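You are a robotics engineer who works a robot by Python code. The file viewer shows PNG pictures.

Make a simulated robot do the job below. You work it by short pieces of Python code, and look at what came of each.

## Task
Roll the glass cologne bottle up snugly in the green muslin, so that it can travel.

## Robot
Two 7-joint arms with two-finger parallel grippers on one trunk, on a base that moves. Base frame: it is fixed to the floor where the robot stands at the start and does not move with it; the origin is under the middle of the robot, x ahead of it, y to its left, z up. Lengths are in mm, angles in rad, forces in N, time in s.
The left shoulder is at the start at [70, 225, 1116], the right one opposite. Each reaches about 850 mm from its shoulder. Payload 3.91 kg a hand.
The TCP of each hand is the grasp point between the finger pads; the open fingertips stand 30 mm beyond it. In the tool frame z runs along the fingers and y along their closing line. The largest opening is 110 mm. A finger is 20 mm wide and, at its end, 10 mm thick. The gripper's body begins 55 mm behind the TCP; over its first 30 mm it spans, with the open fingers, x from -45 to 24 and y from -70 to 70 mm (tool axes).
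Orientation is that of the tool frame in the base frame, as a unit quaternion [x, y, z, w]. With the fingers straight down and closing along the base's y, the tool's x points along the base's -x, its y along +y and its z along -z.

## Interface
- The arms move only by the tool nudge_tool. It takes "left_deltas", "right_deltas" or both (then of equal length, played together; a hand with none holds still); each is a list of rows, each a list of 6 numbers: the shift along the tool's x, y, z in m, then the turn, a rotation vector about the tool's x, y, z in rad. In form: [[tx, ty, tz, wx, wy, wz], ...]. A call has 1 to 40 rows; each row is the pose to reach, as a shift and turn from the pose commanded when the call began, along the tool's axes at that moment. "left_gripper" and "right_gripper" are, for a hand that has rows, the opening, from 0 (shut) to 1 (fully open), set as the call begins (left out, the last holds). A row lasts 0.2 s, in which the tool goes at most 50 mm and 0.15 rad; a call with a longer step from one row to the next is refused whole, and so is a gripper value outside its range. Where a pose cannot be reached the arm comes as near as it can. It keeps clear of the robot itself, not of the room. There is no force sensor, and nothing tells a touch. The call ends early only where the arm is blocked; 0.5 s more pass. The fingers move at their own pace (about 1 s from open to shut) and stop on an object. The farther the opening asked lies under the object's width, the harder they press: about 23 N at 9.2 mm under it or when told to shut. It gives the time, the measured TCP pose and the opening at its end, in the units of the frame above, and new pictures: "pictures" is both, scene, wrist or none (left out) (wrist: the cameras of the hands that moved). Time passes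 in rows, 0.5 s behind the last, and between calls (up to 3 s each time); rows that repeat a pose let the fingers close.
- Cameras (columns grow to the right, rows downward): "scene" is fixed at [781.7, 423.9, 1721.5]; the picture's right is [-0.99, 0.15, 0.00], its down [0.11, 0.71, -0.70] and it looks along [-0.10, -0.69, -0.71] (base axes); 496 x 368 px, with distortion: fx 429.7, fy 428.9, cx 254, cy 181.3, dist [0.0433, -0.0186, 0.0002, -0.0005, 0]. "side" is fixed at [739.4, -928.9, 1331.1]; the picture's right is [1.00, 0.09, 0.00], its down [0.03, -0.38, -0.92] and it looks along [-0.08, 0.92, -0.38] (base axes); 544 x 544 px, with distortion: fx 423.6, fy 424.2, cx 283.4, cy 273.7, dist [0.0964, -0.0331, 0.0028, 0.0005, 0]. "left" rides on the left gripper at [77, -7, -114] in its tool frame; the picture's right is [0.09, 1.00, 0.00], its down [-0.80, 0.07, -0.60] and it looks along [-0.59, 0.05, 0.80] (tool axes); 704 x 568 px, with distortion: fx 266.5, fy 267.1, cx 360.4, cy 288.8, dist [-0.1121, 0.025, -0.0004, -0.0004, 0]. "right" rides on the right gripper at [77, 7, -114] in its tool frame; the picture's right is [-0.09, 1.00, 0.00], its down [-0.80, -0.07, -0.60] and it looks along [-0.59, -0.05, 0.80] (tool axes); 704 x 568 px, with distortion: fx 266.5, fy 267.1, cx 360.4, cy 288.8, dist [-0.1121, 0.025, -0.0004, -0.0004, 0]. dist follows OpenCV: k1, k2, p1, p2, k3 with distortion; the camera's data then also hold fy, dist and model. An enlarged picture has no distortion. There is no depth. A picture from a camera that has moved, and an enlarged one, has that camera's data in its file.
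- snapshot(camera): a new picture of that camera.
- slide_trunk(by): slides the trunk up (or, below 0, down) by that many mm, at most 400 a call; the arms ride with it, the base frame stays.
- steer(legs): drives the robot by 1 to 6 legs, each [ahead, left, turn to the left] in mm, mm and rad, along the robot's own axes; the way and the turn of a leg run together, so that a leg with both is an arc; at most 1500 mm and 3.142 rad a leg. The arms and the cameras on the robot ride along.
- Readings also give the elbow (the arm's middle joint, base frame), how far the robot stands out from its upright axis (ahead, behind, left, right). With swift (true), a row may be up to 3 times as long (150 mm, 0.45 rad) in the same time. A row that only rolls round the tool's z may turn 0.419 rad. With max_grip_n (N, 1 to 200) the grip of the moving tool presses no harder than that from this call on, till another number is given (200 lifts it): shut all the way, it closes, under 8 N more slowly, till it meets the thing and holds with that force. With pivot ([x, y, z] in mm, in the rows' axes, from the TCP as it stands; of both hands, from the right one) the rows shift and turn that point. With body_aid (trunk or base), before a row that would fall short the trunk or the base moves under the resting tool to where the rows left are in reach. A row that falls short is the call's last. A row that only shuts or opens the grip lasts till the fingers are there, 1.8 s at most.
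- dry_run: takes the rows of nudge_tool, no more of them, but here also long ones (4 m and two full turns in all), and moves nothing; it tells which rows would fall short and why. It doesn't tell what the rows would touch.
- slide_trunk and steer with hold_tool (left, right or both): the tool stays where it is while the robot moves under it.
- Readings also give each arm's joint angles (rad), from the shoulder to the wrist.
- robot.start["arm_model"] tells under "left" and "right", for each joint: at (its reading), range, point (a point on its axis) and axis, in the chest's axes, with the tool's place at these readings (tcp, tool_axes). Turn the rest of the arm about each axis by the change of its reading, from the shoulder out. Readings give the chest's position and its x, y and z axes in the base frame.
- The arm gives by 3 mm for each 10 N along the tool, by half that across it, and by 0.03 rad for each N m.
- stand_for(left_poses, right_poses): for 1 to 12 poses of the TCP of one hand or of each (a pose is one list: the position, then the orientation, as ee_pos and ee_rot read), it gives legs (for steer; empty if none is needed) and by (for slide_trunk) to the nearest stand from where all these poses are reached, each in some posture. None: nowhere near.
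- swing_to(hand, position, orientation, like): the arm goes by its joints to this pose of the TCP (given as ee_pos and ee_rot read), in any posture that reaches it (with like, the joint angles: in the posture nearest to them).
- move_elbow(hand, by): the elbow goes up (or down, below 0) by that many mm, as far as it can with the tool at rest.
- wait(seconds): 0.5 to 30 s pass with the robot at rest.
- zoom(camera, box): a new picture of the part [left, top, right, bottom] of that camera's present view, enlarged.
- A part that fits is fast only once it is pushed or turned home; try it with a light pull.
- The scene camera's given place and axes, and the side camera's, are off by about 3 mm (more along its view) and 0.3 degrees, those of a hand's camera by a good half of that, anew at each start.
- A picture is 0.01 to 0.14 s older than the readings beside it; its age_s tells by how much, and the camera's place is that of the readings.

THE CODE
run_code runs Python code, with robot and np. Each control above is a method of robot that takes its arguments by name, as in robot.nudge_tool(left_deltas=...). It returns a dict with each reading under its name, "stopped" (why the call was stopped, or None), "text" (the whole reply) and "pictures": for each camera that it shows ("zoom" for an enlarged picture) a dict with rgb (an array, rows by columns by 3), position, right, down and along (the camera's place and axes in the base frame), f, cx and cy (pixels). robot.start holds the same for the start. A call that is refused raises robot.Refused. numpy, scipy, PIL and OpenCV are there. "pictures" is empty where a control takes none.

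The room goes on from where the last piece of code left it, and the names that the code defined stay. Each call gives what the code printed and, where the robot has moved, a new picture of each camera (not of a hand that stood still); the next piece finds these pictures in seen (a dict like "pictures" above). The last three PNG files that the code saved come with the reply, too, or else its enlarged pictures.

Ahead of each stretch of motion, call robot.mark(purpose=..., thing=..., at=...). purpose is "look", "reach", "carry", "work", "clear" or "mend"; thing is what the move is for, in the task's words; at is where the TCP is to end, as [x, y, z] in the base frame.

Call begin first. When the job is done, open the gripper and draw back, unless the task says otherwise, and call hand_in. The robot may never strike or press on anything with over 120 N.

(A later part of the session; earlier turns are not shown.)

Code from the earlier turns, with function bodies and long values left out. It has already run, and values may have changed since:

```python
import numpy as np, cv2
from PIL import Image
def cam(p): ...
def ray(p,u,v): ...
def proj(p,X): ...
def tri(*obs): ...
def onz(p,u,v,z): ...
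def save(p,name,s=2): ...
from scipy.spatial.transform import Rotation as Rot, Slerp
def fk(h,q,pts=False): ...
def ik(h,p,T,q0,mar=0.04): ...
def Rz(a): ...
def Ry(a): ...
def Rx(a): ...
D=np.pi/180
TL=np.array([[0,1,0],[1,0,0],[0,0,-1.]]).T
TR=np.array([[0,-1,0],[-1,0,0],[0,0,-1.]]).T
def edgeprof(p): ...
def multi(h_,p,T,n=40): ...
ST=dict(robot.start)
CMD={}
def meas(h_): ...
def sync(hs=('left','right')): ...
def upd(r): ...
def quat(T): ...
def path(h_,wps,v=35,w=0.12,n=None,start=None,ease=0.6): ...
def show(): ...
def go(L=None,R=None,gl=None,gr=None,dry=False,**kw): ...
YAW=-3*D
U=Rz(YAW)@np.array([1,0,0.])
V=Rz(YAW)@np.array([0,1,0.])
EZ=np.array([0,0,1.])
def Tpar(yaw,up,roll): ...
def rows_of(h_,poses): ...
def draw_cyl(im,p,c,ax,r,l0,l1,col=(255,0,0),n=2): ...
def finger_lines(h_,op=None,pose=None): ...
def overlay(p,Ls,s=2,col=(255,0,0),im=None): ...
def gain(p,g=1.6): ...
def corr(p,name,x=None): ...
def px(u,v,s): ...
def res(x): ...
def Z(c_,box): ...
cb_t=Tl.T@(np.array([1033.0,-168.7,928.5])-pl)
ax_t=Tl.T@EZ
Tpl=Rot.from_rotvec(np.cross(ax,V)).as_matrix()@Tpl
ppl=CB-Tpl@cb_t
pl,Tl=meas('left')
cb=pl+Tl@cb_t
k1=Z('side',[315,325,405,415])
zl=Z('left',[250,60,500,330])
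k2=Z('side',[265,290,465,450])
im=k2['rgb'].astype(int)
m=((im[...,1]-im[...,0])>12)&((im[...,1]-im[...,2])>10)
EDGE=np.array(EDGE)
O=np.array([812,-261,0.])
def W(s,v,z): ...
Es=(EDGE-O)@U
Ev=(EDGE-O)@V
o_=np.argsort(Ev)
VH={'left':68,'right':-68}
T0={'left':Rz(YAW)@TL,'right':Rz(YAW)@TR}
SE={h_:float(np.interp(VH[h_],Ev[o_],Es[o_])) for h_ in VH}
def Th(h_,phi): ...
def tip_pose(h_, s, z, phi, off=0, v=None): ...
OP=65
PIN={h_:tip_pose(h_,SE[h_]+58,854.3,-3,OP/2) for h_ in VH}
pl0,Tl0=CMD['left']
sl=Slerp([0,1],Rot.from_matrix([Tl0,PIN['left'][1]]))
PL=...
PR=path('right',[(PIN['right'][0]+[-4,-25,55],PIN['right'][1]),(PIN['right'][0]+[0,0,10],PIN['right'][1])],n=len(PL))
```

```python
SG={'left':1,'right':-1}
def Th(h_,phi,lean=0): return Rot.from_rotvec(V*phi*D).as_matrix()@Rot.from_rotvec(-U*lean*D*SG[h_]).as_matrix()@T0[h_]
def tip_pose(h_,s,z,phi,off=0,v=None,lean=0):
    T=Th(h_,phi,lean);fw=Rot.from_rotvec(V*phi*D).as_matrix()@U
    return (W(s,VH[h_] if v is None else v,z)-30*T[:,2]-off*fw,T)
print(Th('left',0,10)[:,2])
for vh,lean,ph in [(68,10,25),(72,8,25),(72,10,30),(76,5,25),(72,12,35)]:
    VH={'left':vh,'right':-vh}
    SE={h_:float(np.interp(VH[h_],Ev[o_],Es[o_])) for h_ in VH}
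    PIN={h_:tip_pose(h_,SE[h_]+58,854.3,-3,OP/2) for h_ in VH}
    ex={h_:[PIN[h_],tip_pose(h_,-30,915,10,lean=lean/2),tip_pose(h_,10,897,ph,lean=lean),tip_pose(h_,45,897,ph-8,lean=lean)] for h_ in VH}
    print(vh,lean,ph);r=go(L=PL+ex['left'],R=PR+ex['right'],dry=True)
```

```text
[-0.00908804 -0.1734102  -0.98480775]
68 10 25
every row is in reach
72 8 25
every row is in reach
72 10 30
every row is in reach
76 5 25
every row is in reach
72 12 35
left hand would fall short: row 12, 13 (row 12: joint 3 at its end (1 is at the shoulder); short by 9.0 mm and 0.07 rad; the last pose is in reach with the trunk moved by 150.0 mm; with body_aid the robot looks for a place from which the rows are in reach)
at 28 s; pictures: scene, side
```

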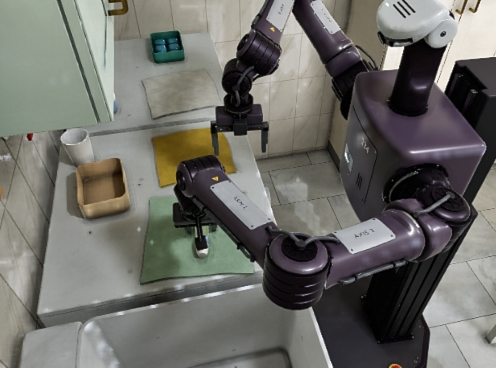

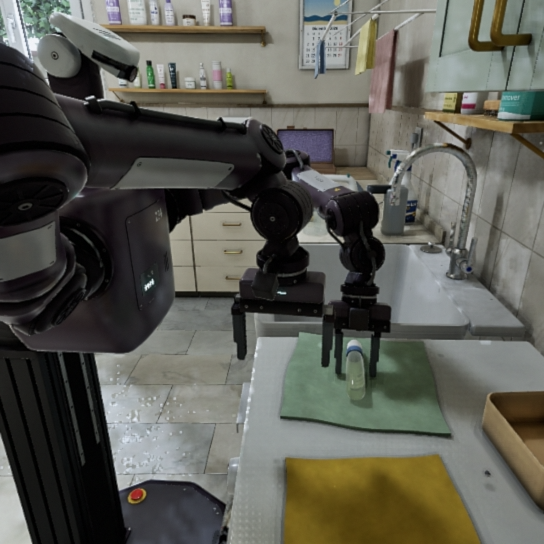

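```python
VH={'left':71,'right':-71}
SE={h_:float(np.interp(VH[h_],Ev[o_],Es[o_])) for h_ in VH}
PIN={h_:tip_pose(h_,SE[h_]+58,854.3,-3,OP/2) for h_ in VH}
PL=path('left',[(pl0+[-2,10,42],sl(0.1).as_matrix()),(PIN['left'][0]+[25,-10,48],sl(0.8).as_matrix()),(PIN['left'][0]+[0,0,9],PIN['left'][1])],n=12)
PR=path('right',[(PIN['right'][0]+[-4,-30,55],PIN['right'][1]),(PIN['right'][0]+[0,0,9],PIN['right'][1])],n=12)
r=go(L=PL,R=PR,dry=True)
if 'every row is in reach' in r['text']:
    robot.mark(purpose='reach',thing='green muslin',at=PIN['left'][0].tolist())
    r=go(L=PL,R=PR,gl=OP,gr=OP)
    zl=Z('left',[200,100,520,340]);zr=Z('right',[200,100,520,340])
    def edge_lines(): return [(EDGE[i],EDGE[i+1]) for i in range(len(EDGE)-1)]
    Image.fromarray(np.hstack([overlay(zl,edge_lines(),1.2),overlay(zr,edge_lines(),1.2)])).save('d.png')
    k2=Z('side',[255,300,415,440]);save(k2,'e.png',1.6)
```

```text
every row is in reach
left [ 723.9 -181.8  890.8] err [ 1.9  3.4 -0.8] [ 0.002  0.001 -0.006] open 65.4 q [ 2.06  0.43 -1.97  2.03 -1.2   0.27  1.51] elb [634.7, 87.5, 1244.3]
right [ 712.  -325.7  892.7] err [1.7 1.1 1.1] [ 0.001 -0.001  0.001] open 65.4 q [ 2.19  0.43 -2.09  2.1  -1.09  0.31  1.67] elb [616.5, -580.4, 1271.3]
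t 30.3 chest [316.9, -248.0, 1115.8] stopped None
at 30 s; pictures: scene, right, left, side, d.png, e.png
```

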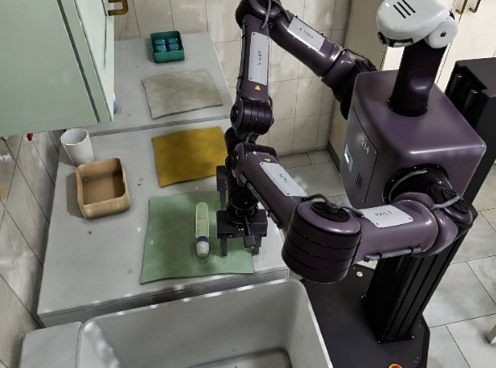

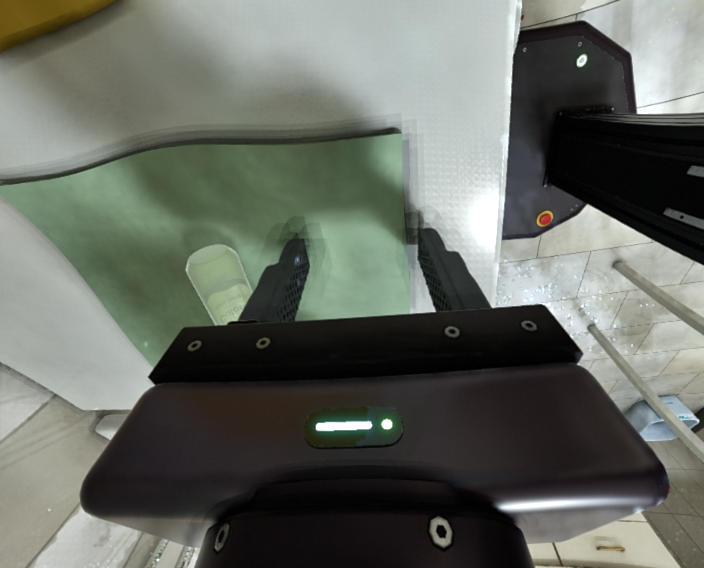

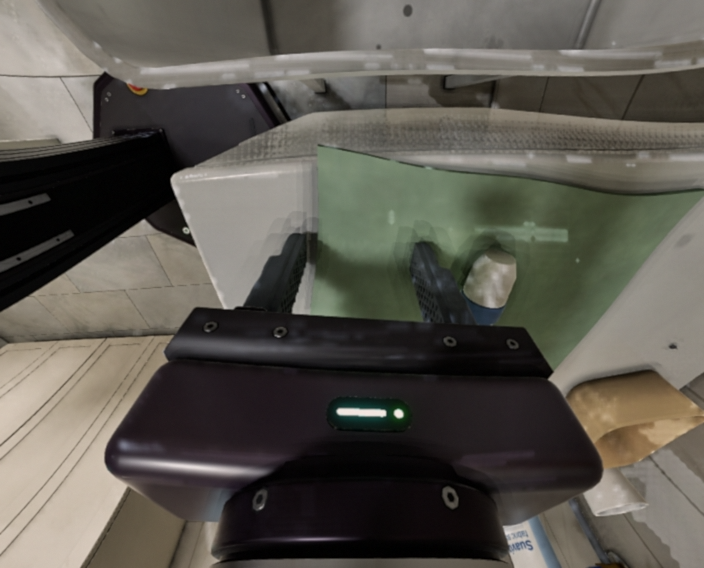

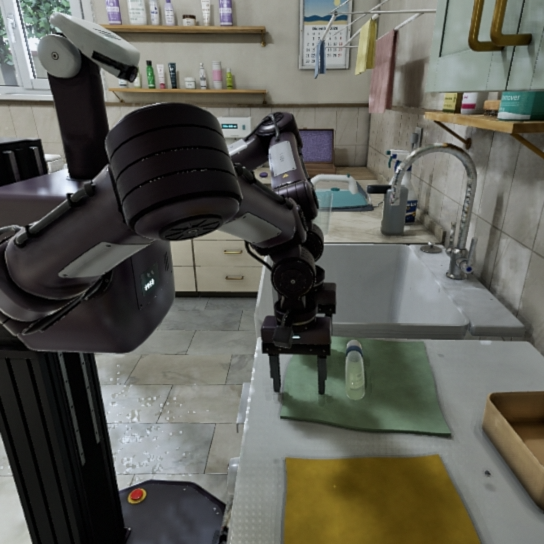

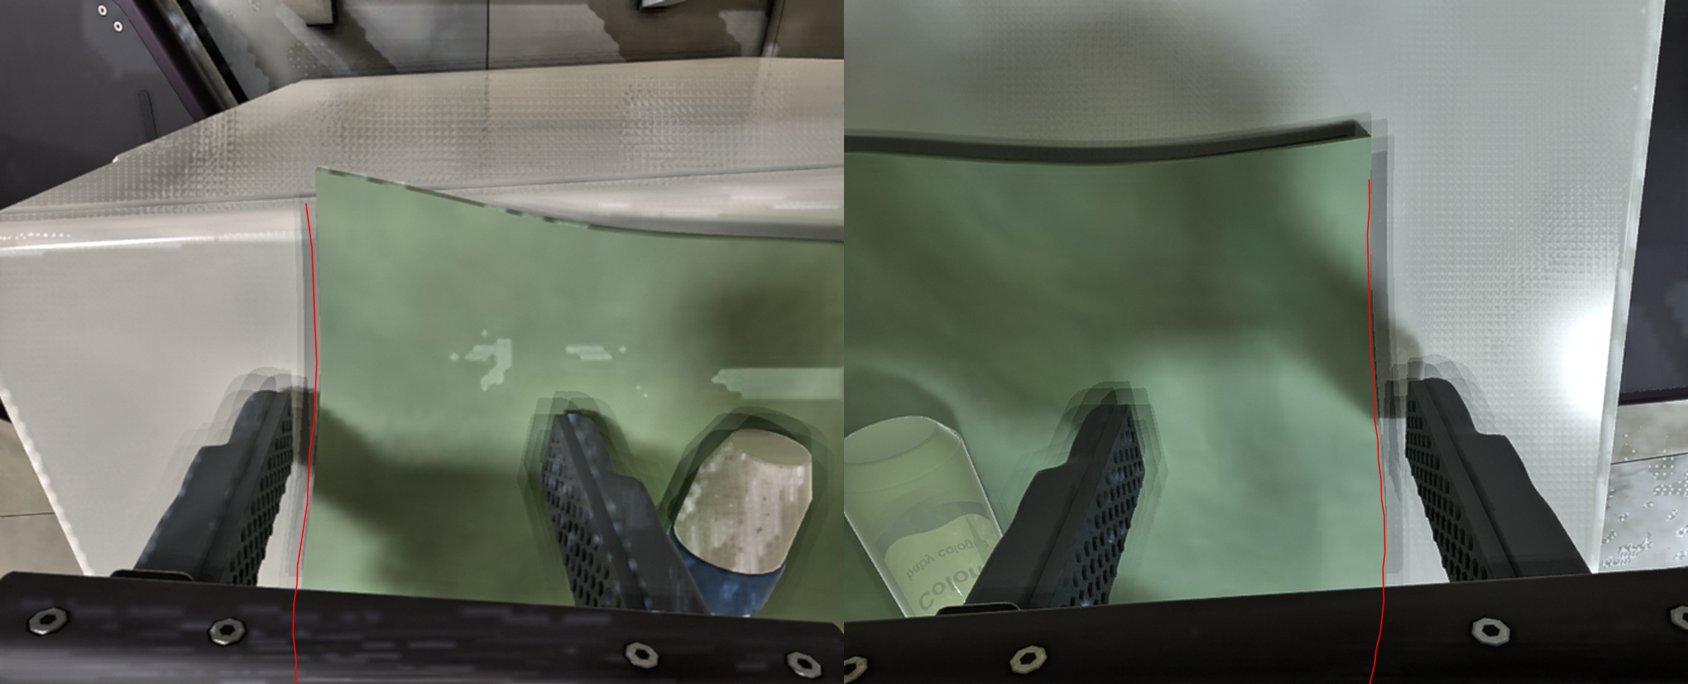

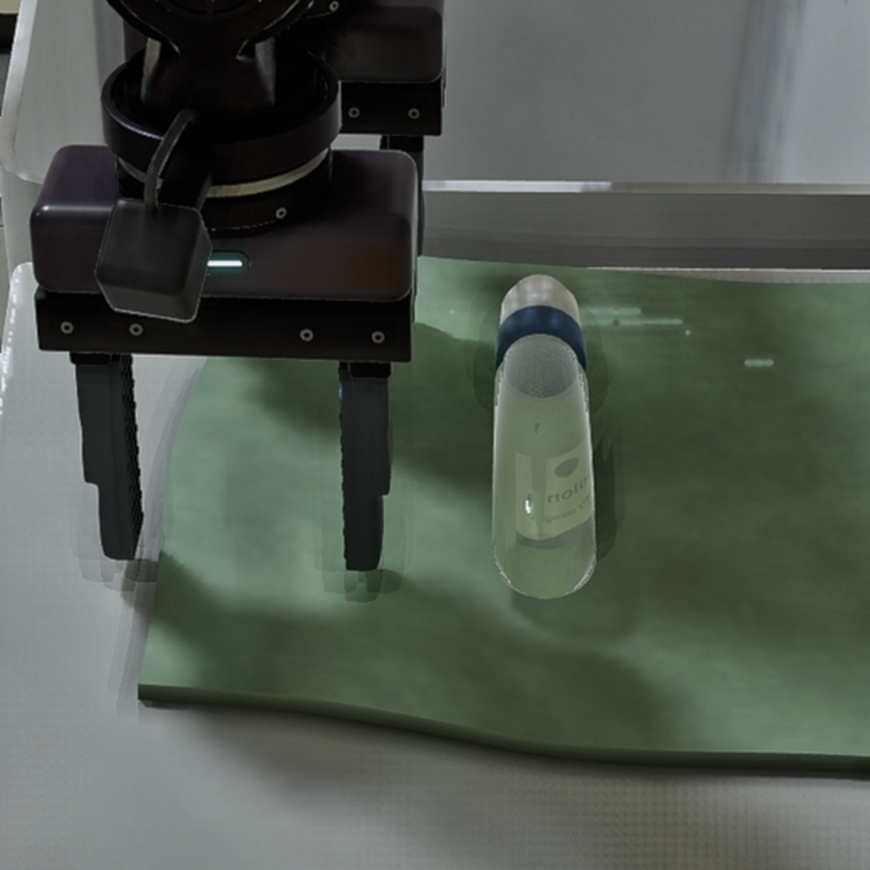

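```python
sync()
robot.mark(purpose='reach',thing='green muslin',at=PIN['left'][0].tolist())
def both(fn): return dict(L=fn('left'),R=fn('right'))
r=go(**both(lambda h_:[(PIN[h_][0]+[0,0,dz],PIN[h_][1]) for dz in (4,1,-0.5)]))
def tips():
    for h_ in ('left','right'):
        p,T=meas(h_);op=ST[h_+'_opening'];fw=T[:,1]*np.sign(T[:,1]@U)
        a_=p+30*T[:,2]-op/2*fw-O;b_=p+30*T[:,2]+op/2*fw-O
        print(h_,'rear pad tip s,v,z',np.round([a_@U,a_@V,a_[2]],1),'front',np.round([b_@U,b_@V,b_[2]],1))
def look(box=[255,320,415,440],wb=[200,100,520,340]):
    global zl,zr,k2
    zl=Z('left',wb);zr=Z('right',wb);k2=Z('side',box)
    save(np.hstack([gain(zl,1.25)['rgb'],gain(zr,1.25)['rgb']]),'d.png',1.2);save(gain(k2,1.25),'e.png',1.7)
tips();look()
```

```text
left [ 720.9 -187.2  882.3] err [-1.1 -2.   0.2] [ 0.001 -0.001  0.003] open 65.4 q [ 2.04  0.41 -1.97  2.02 -1.2   0.25  1.53] elb [640.9, 81.7, 1238.6]
right [ 708.6 -327.9  882.2] err [-1.7 -1.1  0.1] [ 0.001 -0.004  0.   ] open 65.3 q [ 2.17  0.43 -2.1   2.11 -1.08  0.28  1.67] elb [619.4, -579.0, 1266.4]
t 31.7 chest [316.8, -248.0, 1115.9] stopped None
left rear pad tip s,v,z [-125.9   68.9  850.6] front [-60.6  69.1 854.1]
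right rear pad tip s,v,z [-130.7  -72.2  850.4] front [-65.5 -72.2 854.1]
at 32 s; pictures: scene, right, left, side, d.png, e.png
```

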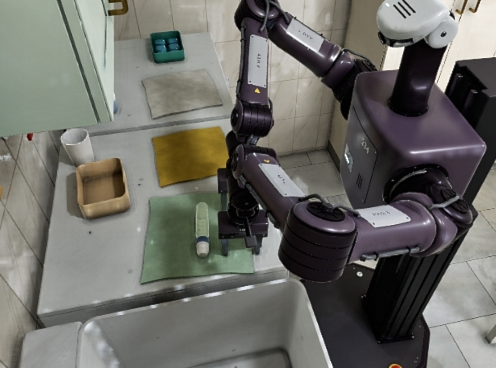

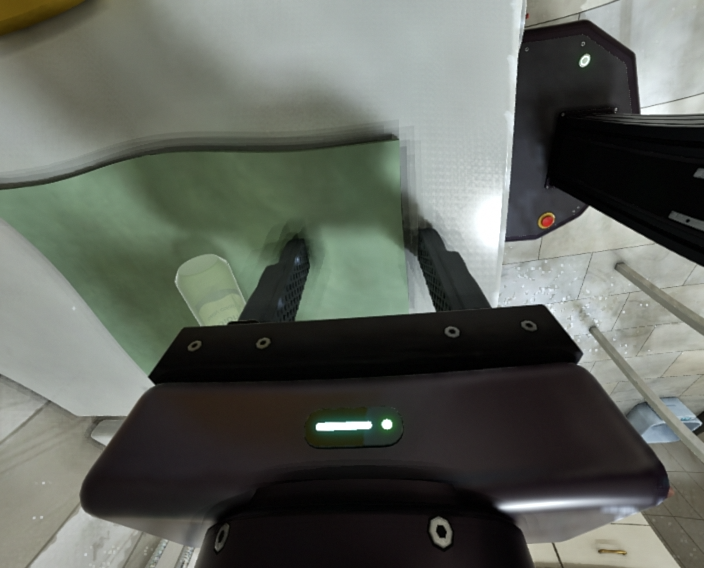

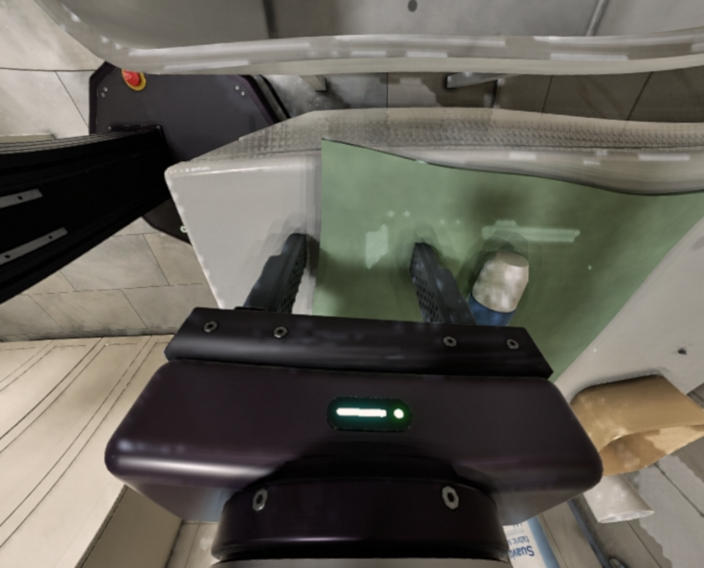

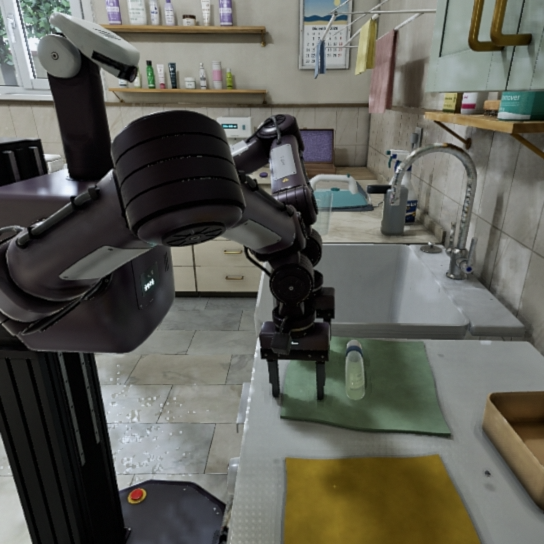

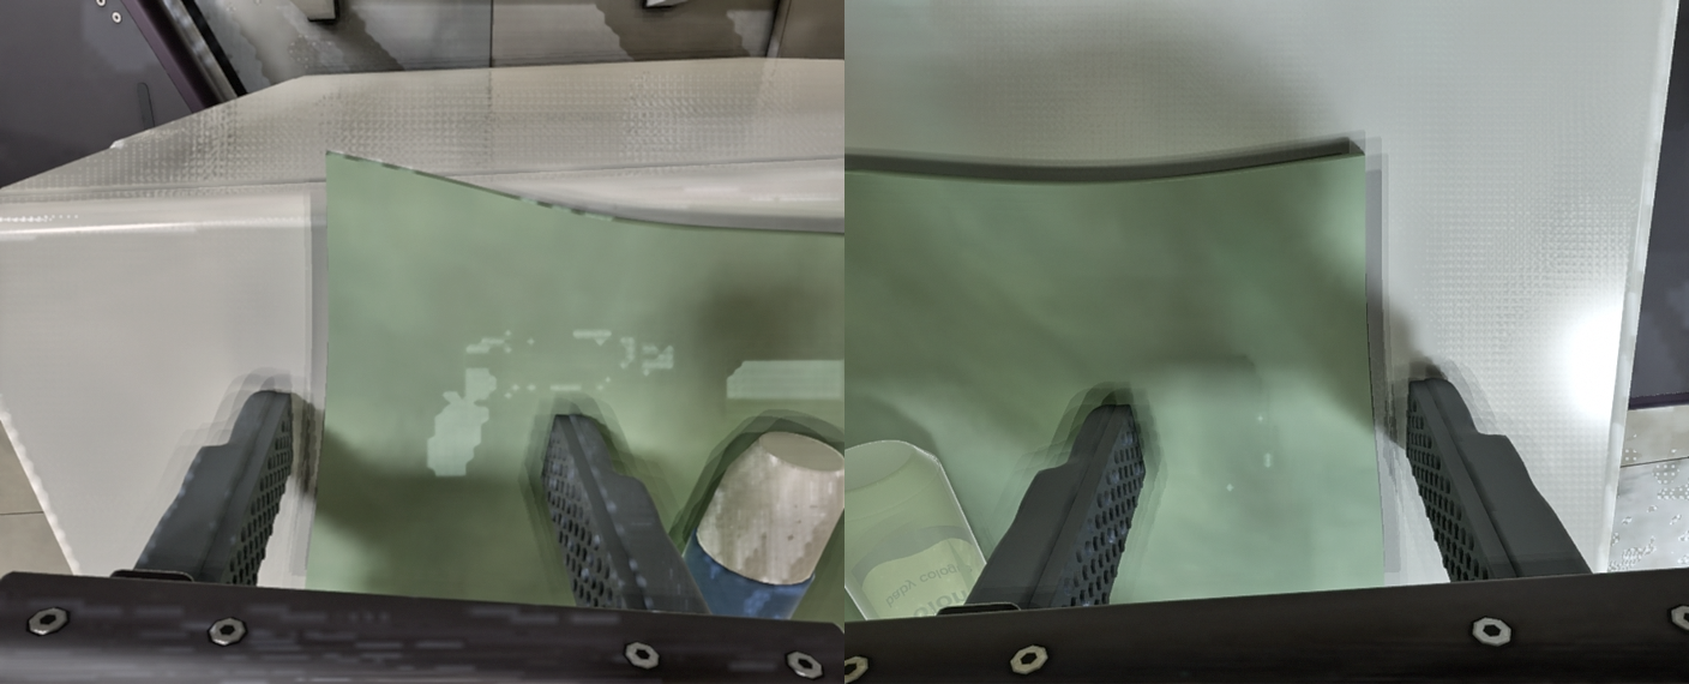

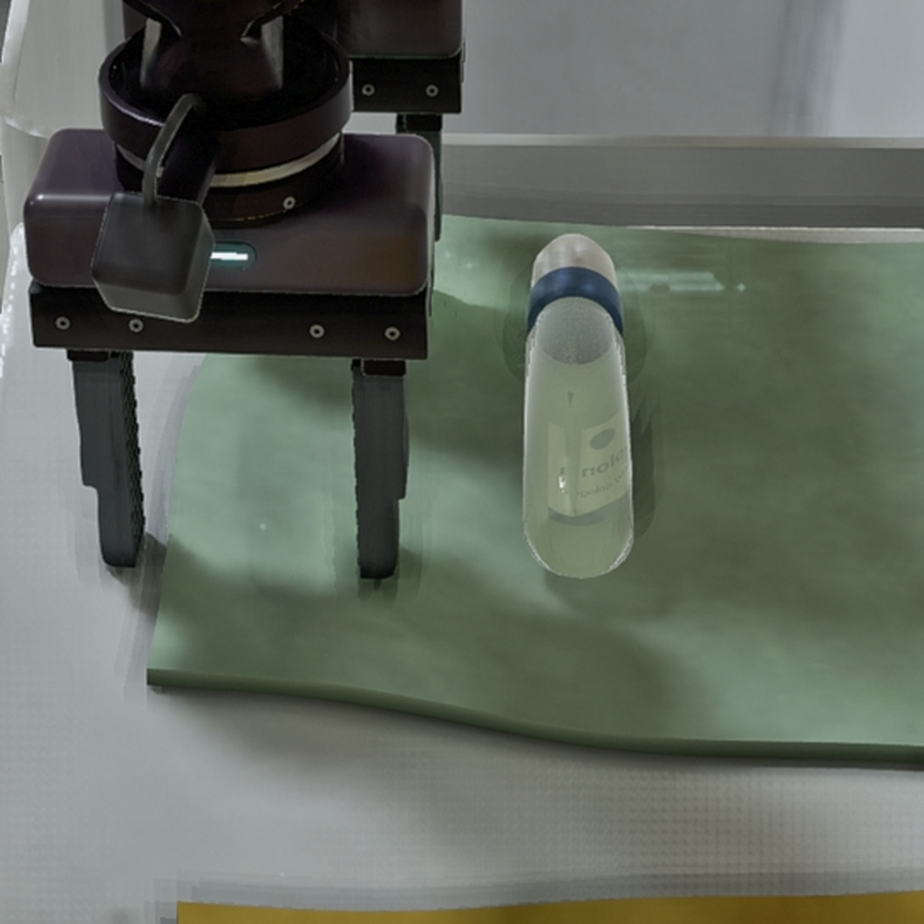

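```python
robot.mark(purpose='work',thing='green muslin',at=(PIN['left'][0]+12*U).tolist())
def adv(h_,ds,dz=0): return (PIN[h_][0]+ds*U+dz*EZ,PIN[h_][1])
r=go(**both(lambda h_:[adv(h_,1.5,-1.6),adv(h_,9,-1.8),adv(h_,13.5,-1.8)]),gl=41,gr=41,max_grip_n=25)
tips();look()
```

```text
left [ 732.2 -187.8  881.1] err [-3.3 -1.9  0.3] [ 0.001 -0.004  0.003] open 41.2 q [ 2.04  0.4  -1.98  1.97 -1.2   0.25  1.5 ] elb [642.3, 76.9, 1233.3]
right [ 721.5 -327.1  881.6] err [-2.3  0.4  0.8] [ 0.001 -0.007  0.   ] open 41.1 q [ 2.17  0.41 -2.13  2.07 -1.06  0.29  1.64] elb [622.2, -576.3, 1266.0]
t 32.6 chest [316.2, -247.4, 1116.7] stopped None
left rear pad tip s,v,z [-102.4   68.9  850. ] front [-61.3  69.  852.3]
right rear pad tip s,v,z [-105.6  -70.7  850.4] front [-64.6 -70.7 852.9]
at 33 s; pictures: scene, right, left, side, d.png, e.png
```

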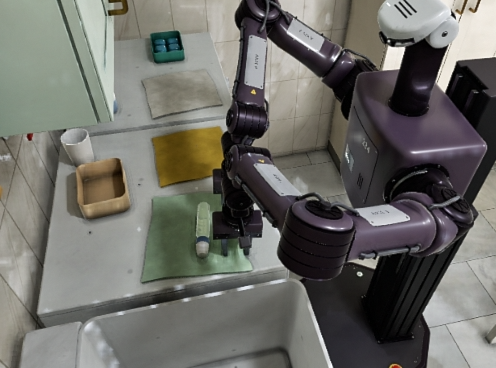

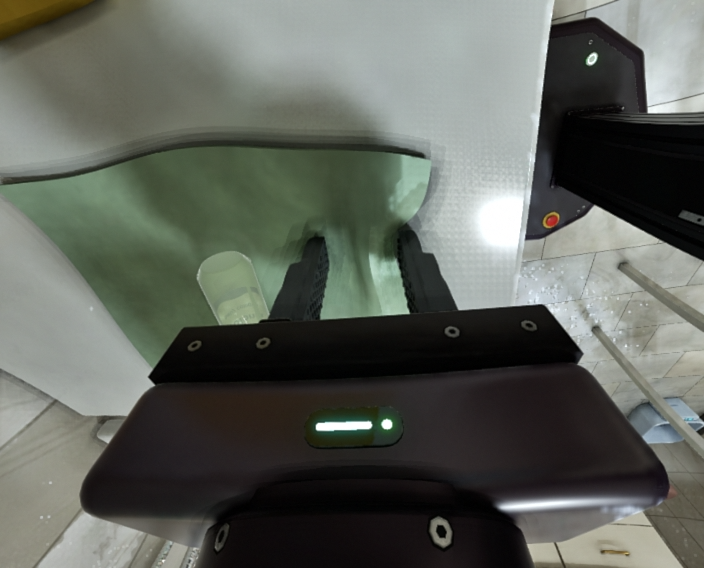

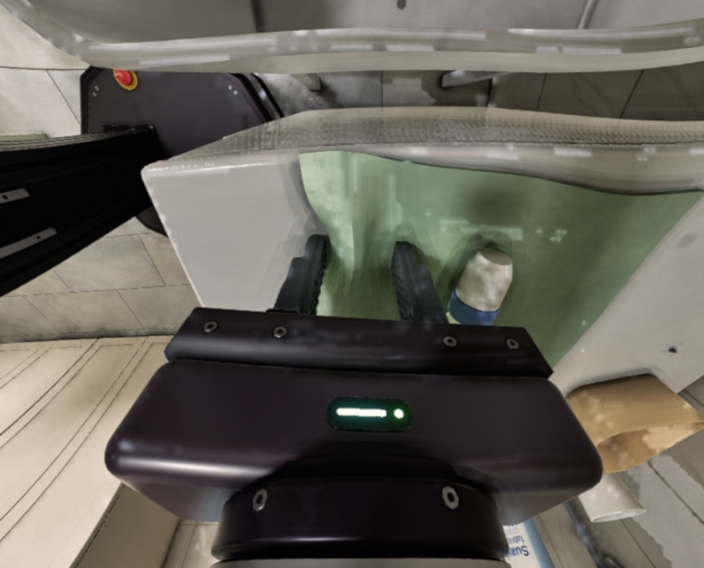

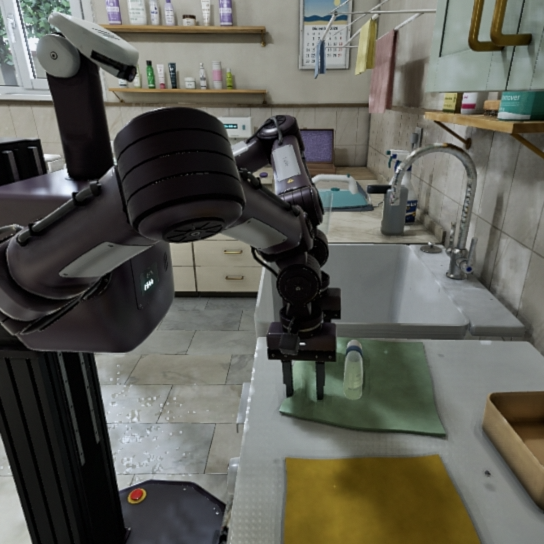

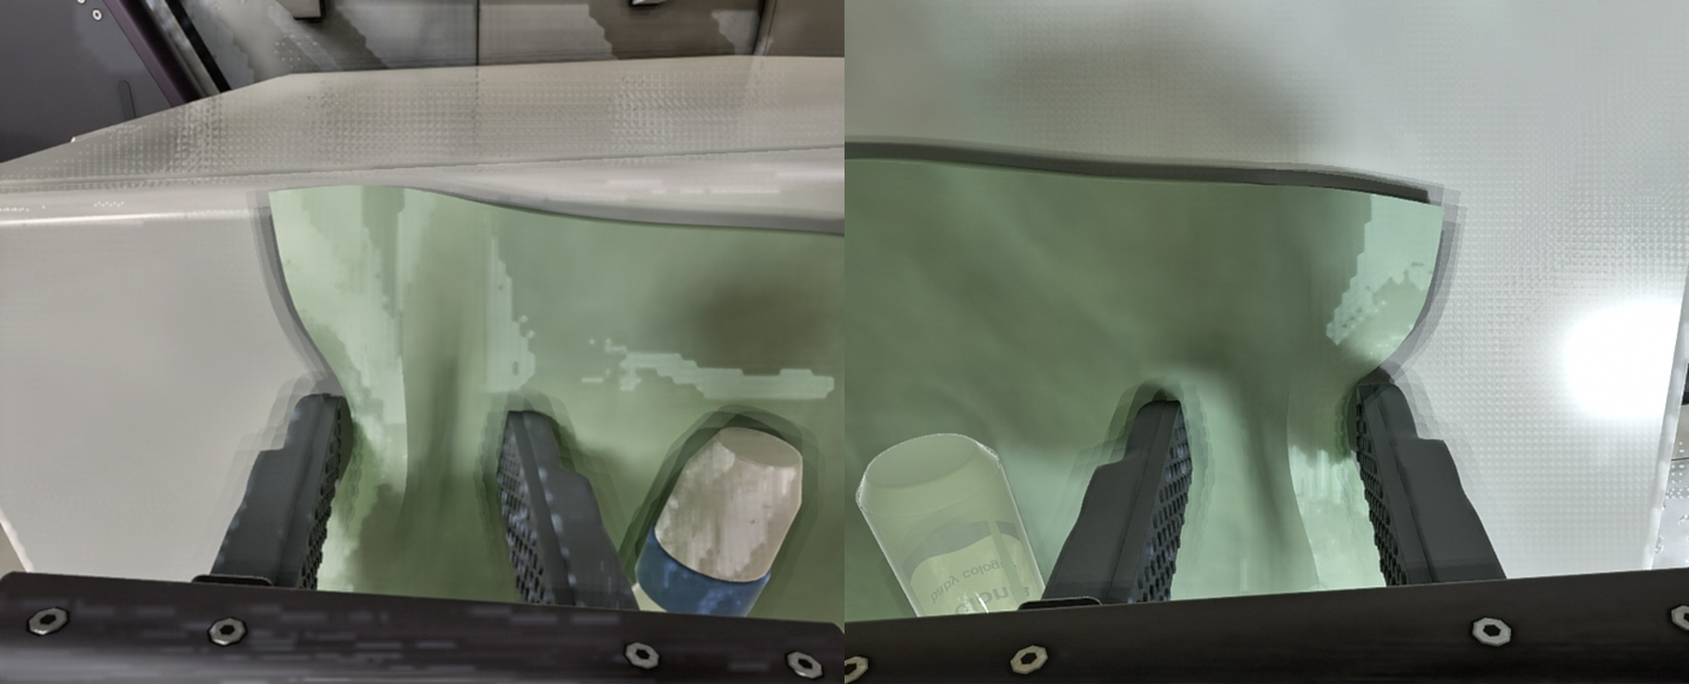

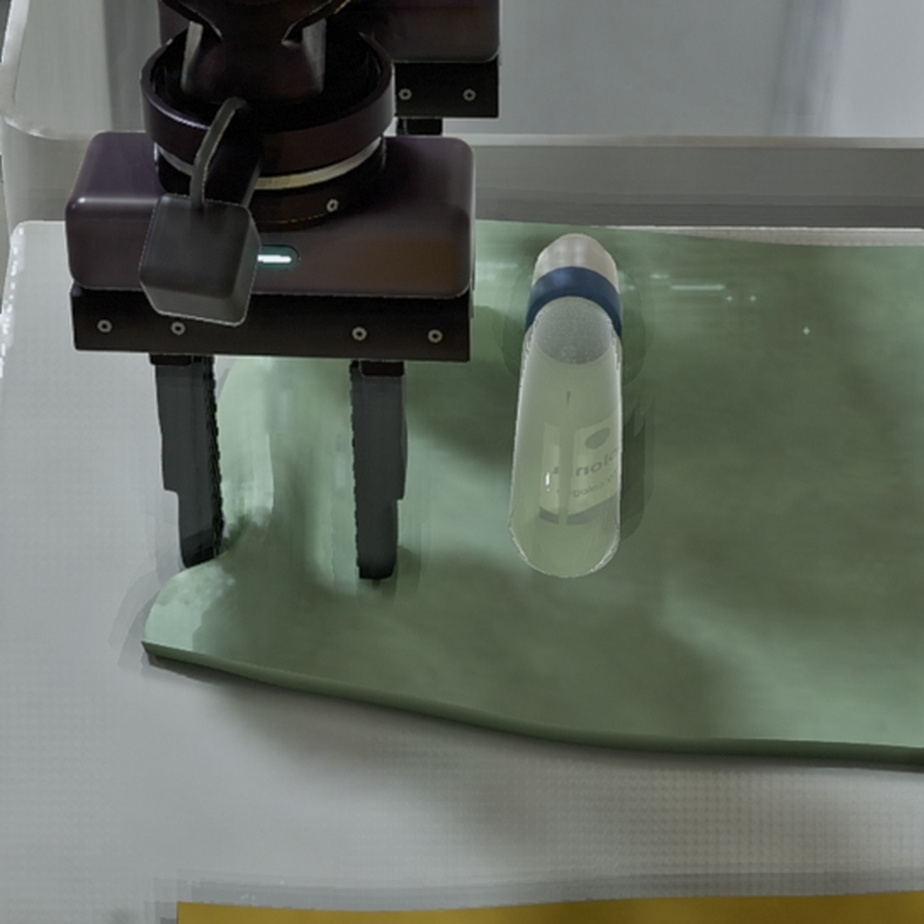

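```python
robot.mark(purpose='work',thing='green muslin',at=(PIN['left'][0]+30*U).tolist())
r=go(**both(lambda h_:[adv(h_,14.5,-1.8),adv(h_,22,-1.8),adv(h_,29,-1.8),adv(h_,30,-1.8),adv(h_,30,-1.8)]),gl=0,gr=0)
tips();look()
```

```text
left [ 750.5 -189.6  882.8] err [-1.5 -2.8  2. ] [ 0.004 -0.002  0.003] open 6.0 q [ 2.03  0.38 -1.99  1.91 -1.2   0.26  1.45] elb [645.5, 72.4, 1236.1]
right [ 737.7 -329.2  883. ] err [-2.6 -0.9  2.2] [ 0.004 -0.004 -0.003] open 7.3 q [ 2.16  0.4  -2.14  2.01 -1.06  0.3   1.59] elb [625.1, -573.8, 1265.2]
t 34.2 chest [316.1, -247.3, 1116.6] stopped None
left rear pad tip s,v,z [-66.5  68.2 852.7] front [-60.5  68.2 853. ]
right rear pad tip s,v,z [-72.6 -71.9 852.8] front [-65.3 -71.9 853.3]
at 34 s; pictures: scene, right, left, side, d.png, e.png
```

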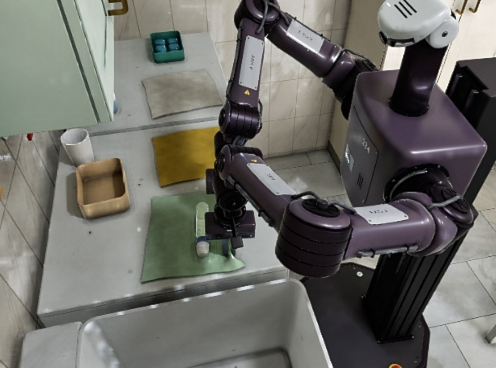

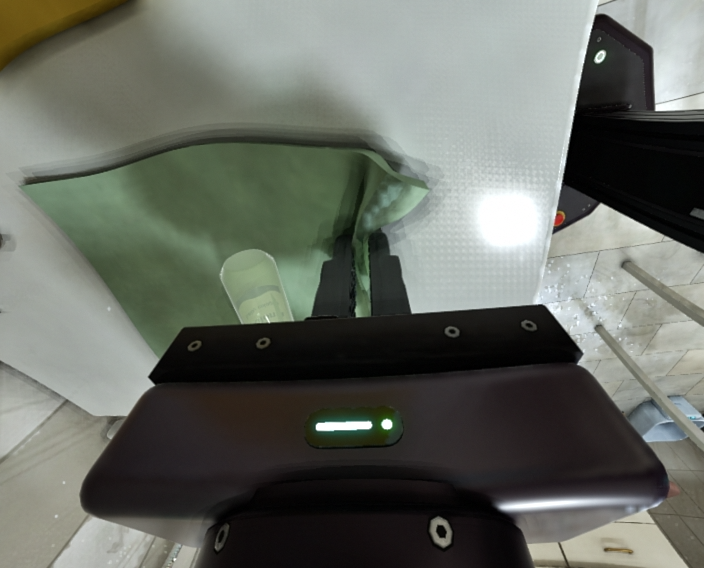

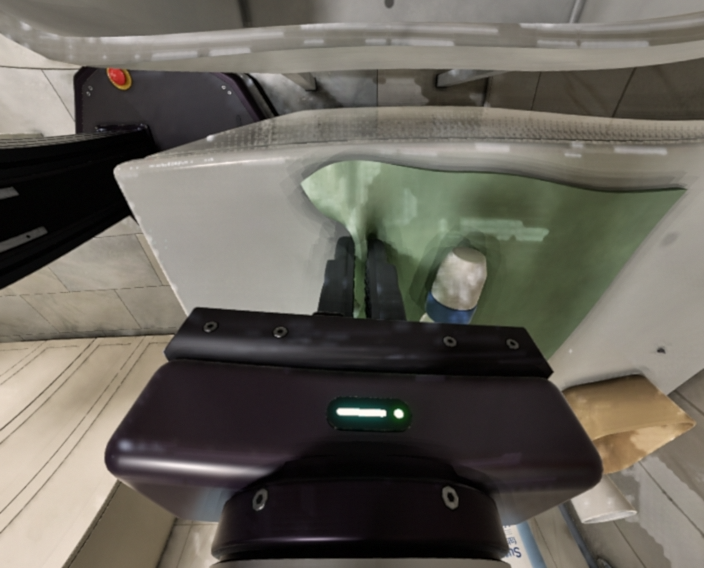

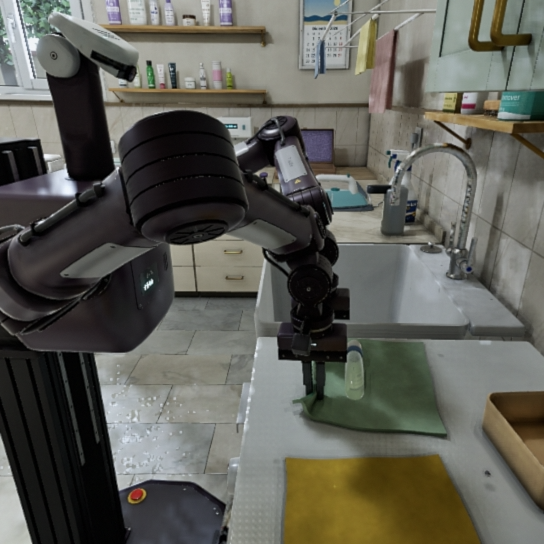

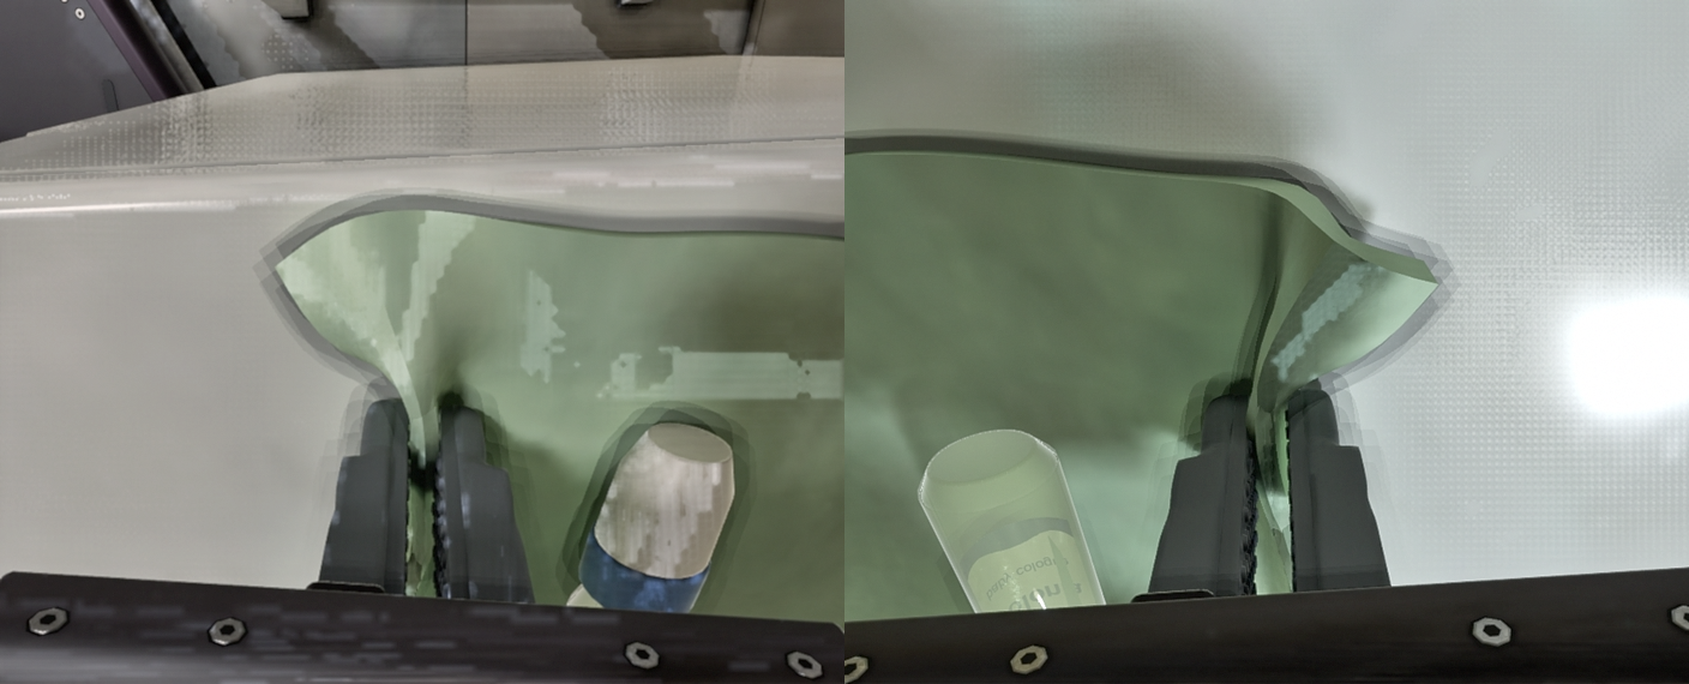

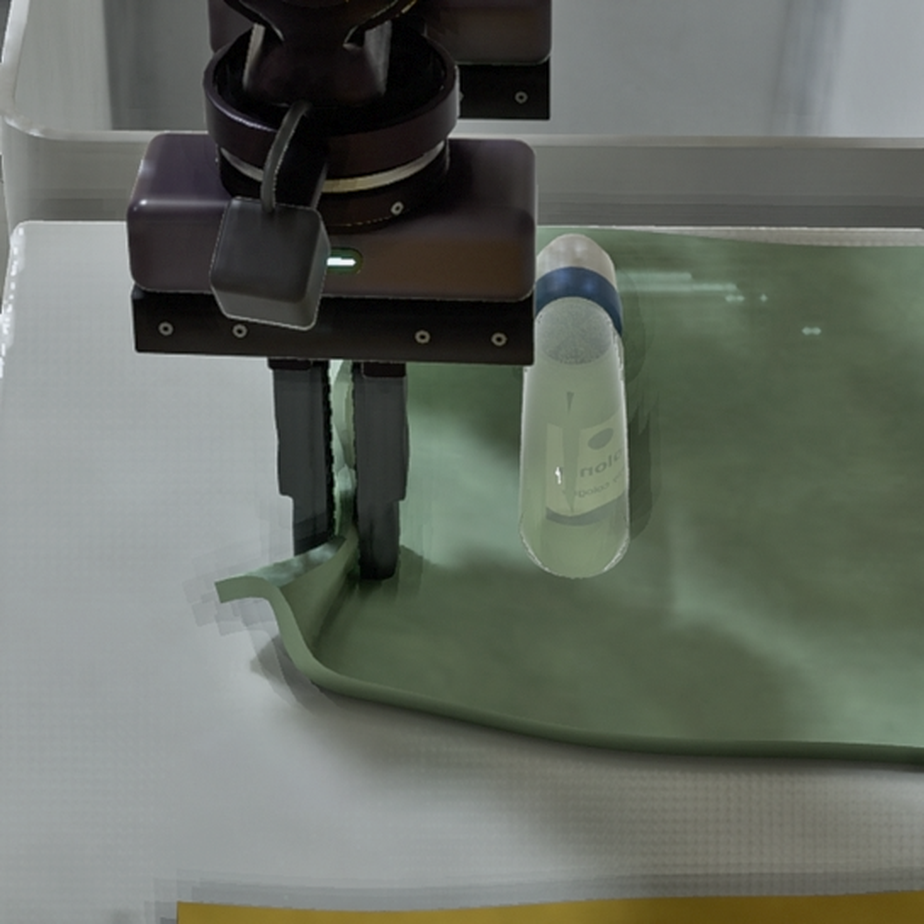

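```python
RC=19.0;ZC=871.0
def invol(l,al): 
    al=al*D;return (-RC*np.sin(al)-(l-RC*al)*np.cos(al), ZC-RC*np.cos(al)+(l-RC*al)*np.sin(al))
LF={'left':60.,'right':63.}
def flap(h_,al,phi,lean,ds=0,dz=0):
    s_,z_=invol(LF[h_],al);return tip_pose(h_,s_-2+ds,z_+dz,phi,lean=lean)
als=[5,14,26,40,55,72,90,105,115]
fn=lambda h_:[flap(h_,al,-3+al/115*20,al/115*6,ds=1.5*min(1,al/30),dz=0) for al in als]
print([np.round(invol(60,al)) for al in als])
r=go(**both(fn),dry=True)
if 'every row is in reach' in r['text']:
    robot.mark(purpose='work',thing='green muslin',at=fn('left')[-1][0].tolist())
    r=go(**both(fn));tips();look([275,320,415,440])
```

```text
[array([-60., 857.]), array([-58., 866.]), array([-55., 876.]), array([-48., 886.]), array([-40., 894.]), array([-29., 899.]), array([-19., 901.]), array([-12., 900.]), array([ -8., 899.])]
every row is in reach
left [ 813.5 -189.6  928.5] err [-2.6 -2.6  1.1] [-0.002 -0.008  0.003] open 4.6 q [ 2.06  0.19 -2.15  1.35 -1.27  0.88  1.05] elb [652.3, 19.0, 1248.6]
right [ 807.2 -336.5  928.4] err [-2.4 -1.4 -1.7] [ 0.002 -0.001 -0.001] open 5.0 q [ 2.13  0.29 -2.21  1.47 -1.18  0.88  1.18] elb [637.2, -537.8, 1255.0]
t 36.5 chest [317.3, -247.9, 1116.0] stopped None
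left rear pad tip s,v,z [-12.9  68.2 900.6] front [ -8.5  68.2 899.2]
right rear pad tip s,v,z [-11.9 -72.4 900.6] front [ -7.1 -72.5 899.1]
at 37 s; pictures: scene, right, left, side, d.png, e.png
```

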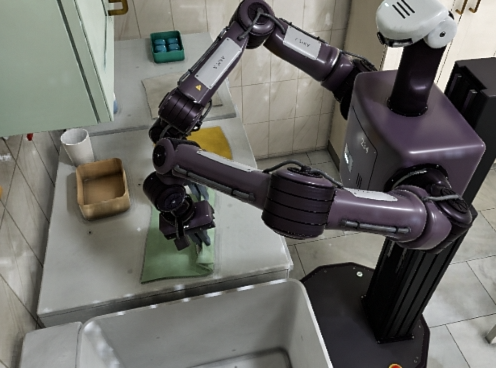

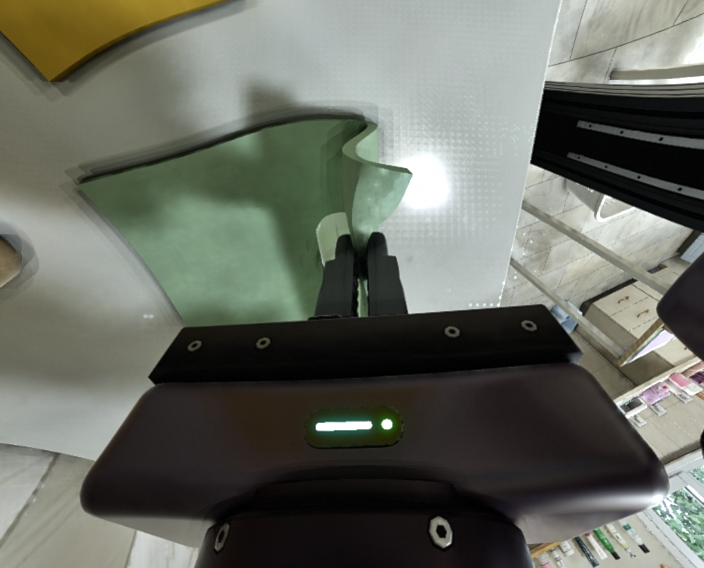

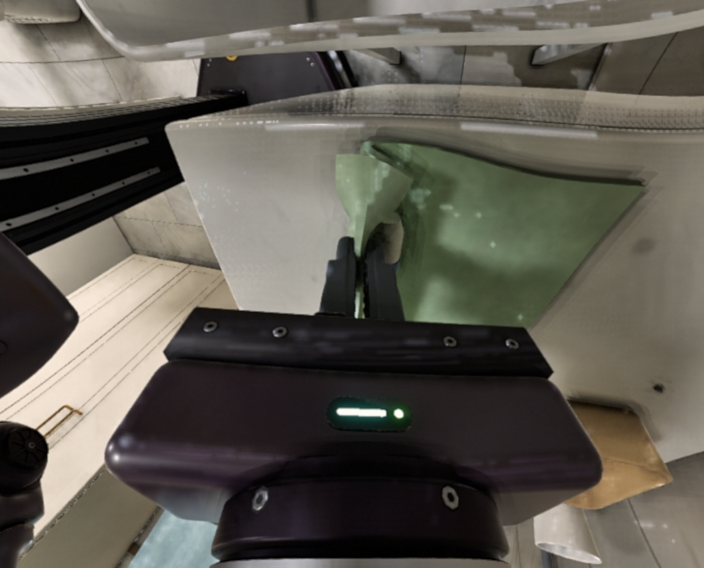

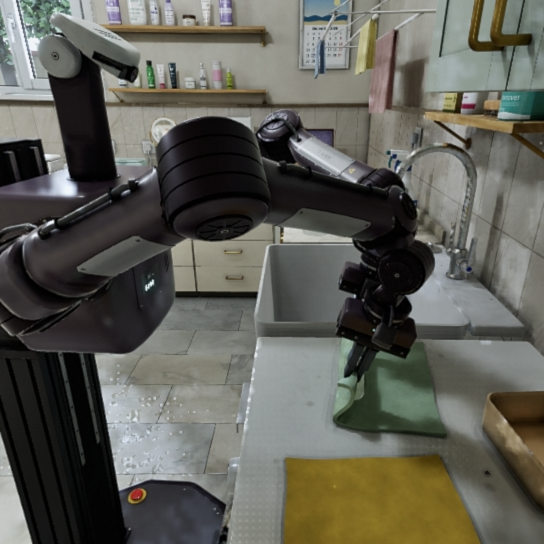

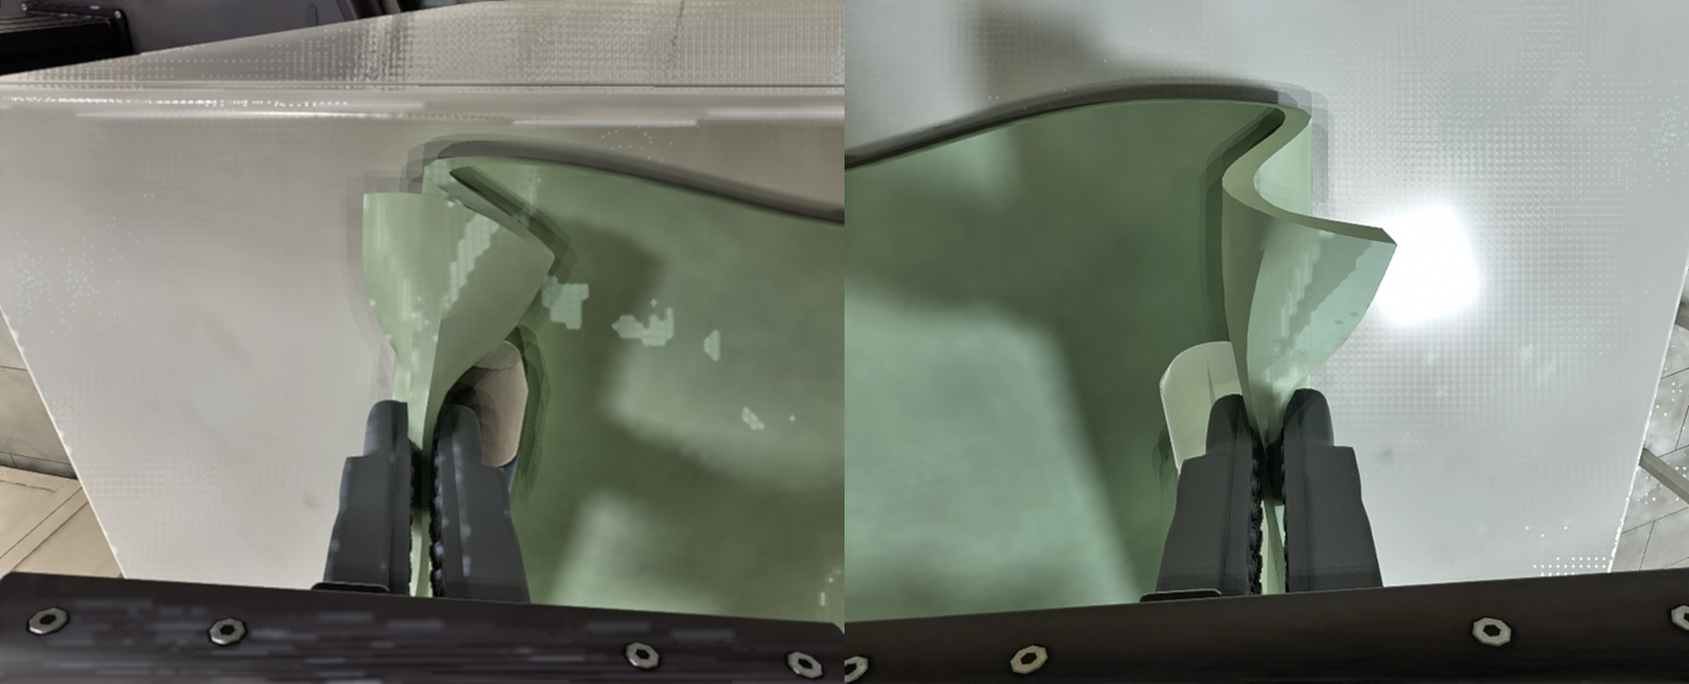

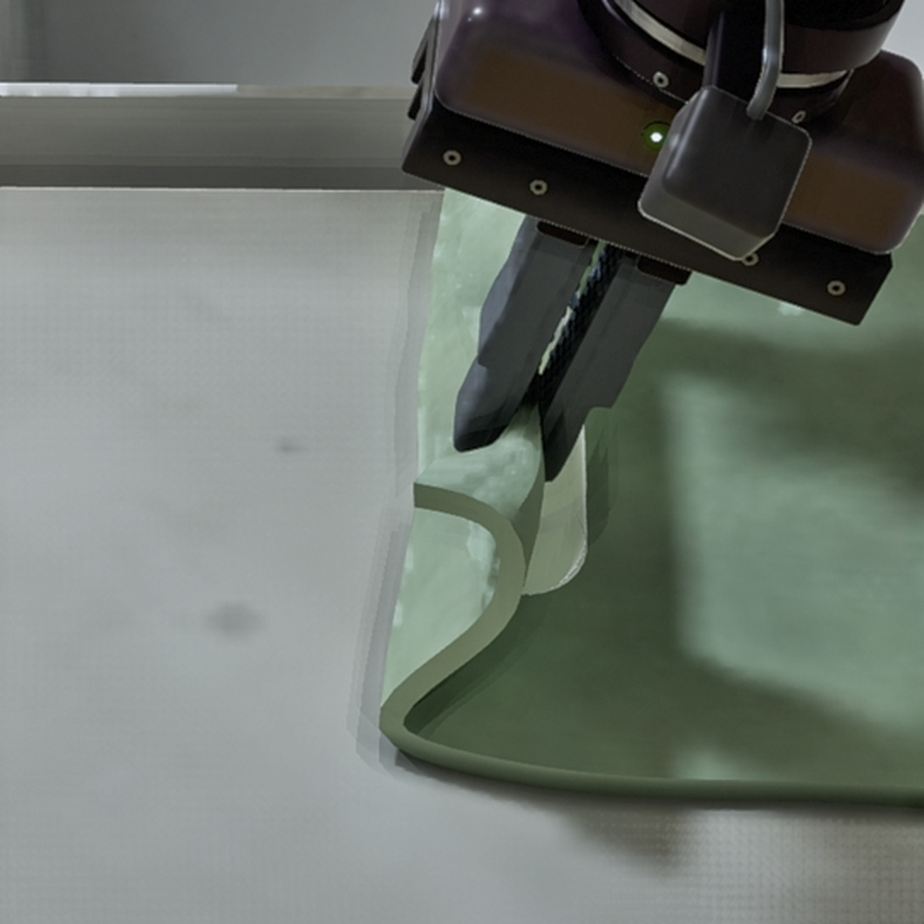

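```python
fn=lambda h_:[tip_pose(h_,s_,z_,ph,lean=ln) for s_,z_,ph,ln in [(-2,898,19,6.5),(6,897,21,7),(15,896.5,23,7.5),(24,896.5,24,8),(32,896.5,24,8),(37,896.5,24,8),(39,896.5,24,8)]]
r=go(**both(fn),dry=True)
if 'every row is in reach' in r['text']:
    robot.mark(purpose='work',thing='green muslin',at=fn('left')[-1][0].tolist())
    r=go(**both(fn));tips();look([305,320,445,440]);save(Z('scene',[130,190,250,290]),'f.png',1.8)
```

```text
left hand would fall short: row 7 (row 7: joint 3 at its end (1 is at the shoulder); short by 4.0 mm and 0.0 rad; the last pose is in reach with the trunk moved by 50.0 mm; with body_aid the robot looks for a place from which the rows are in reach)
at 37 s; pictures: scene, side
```

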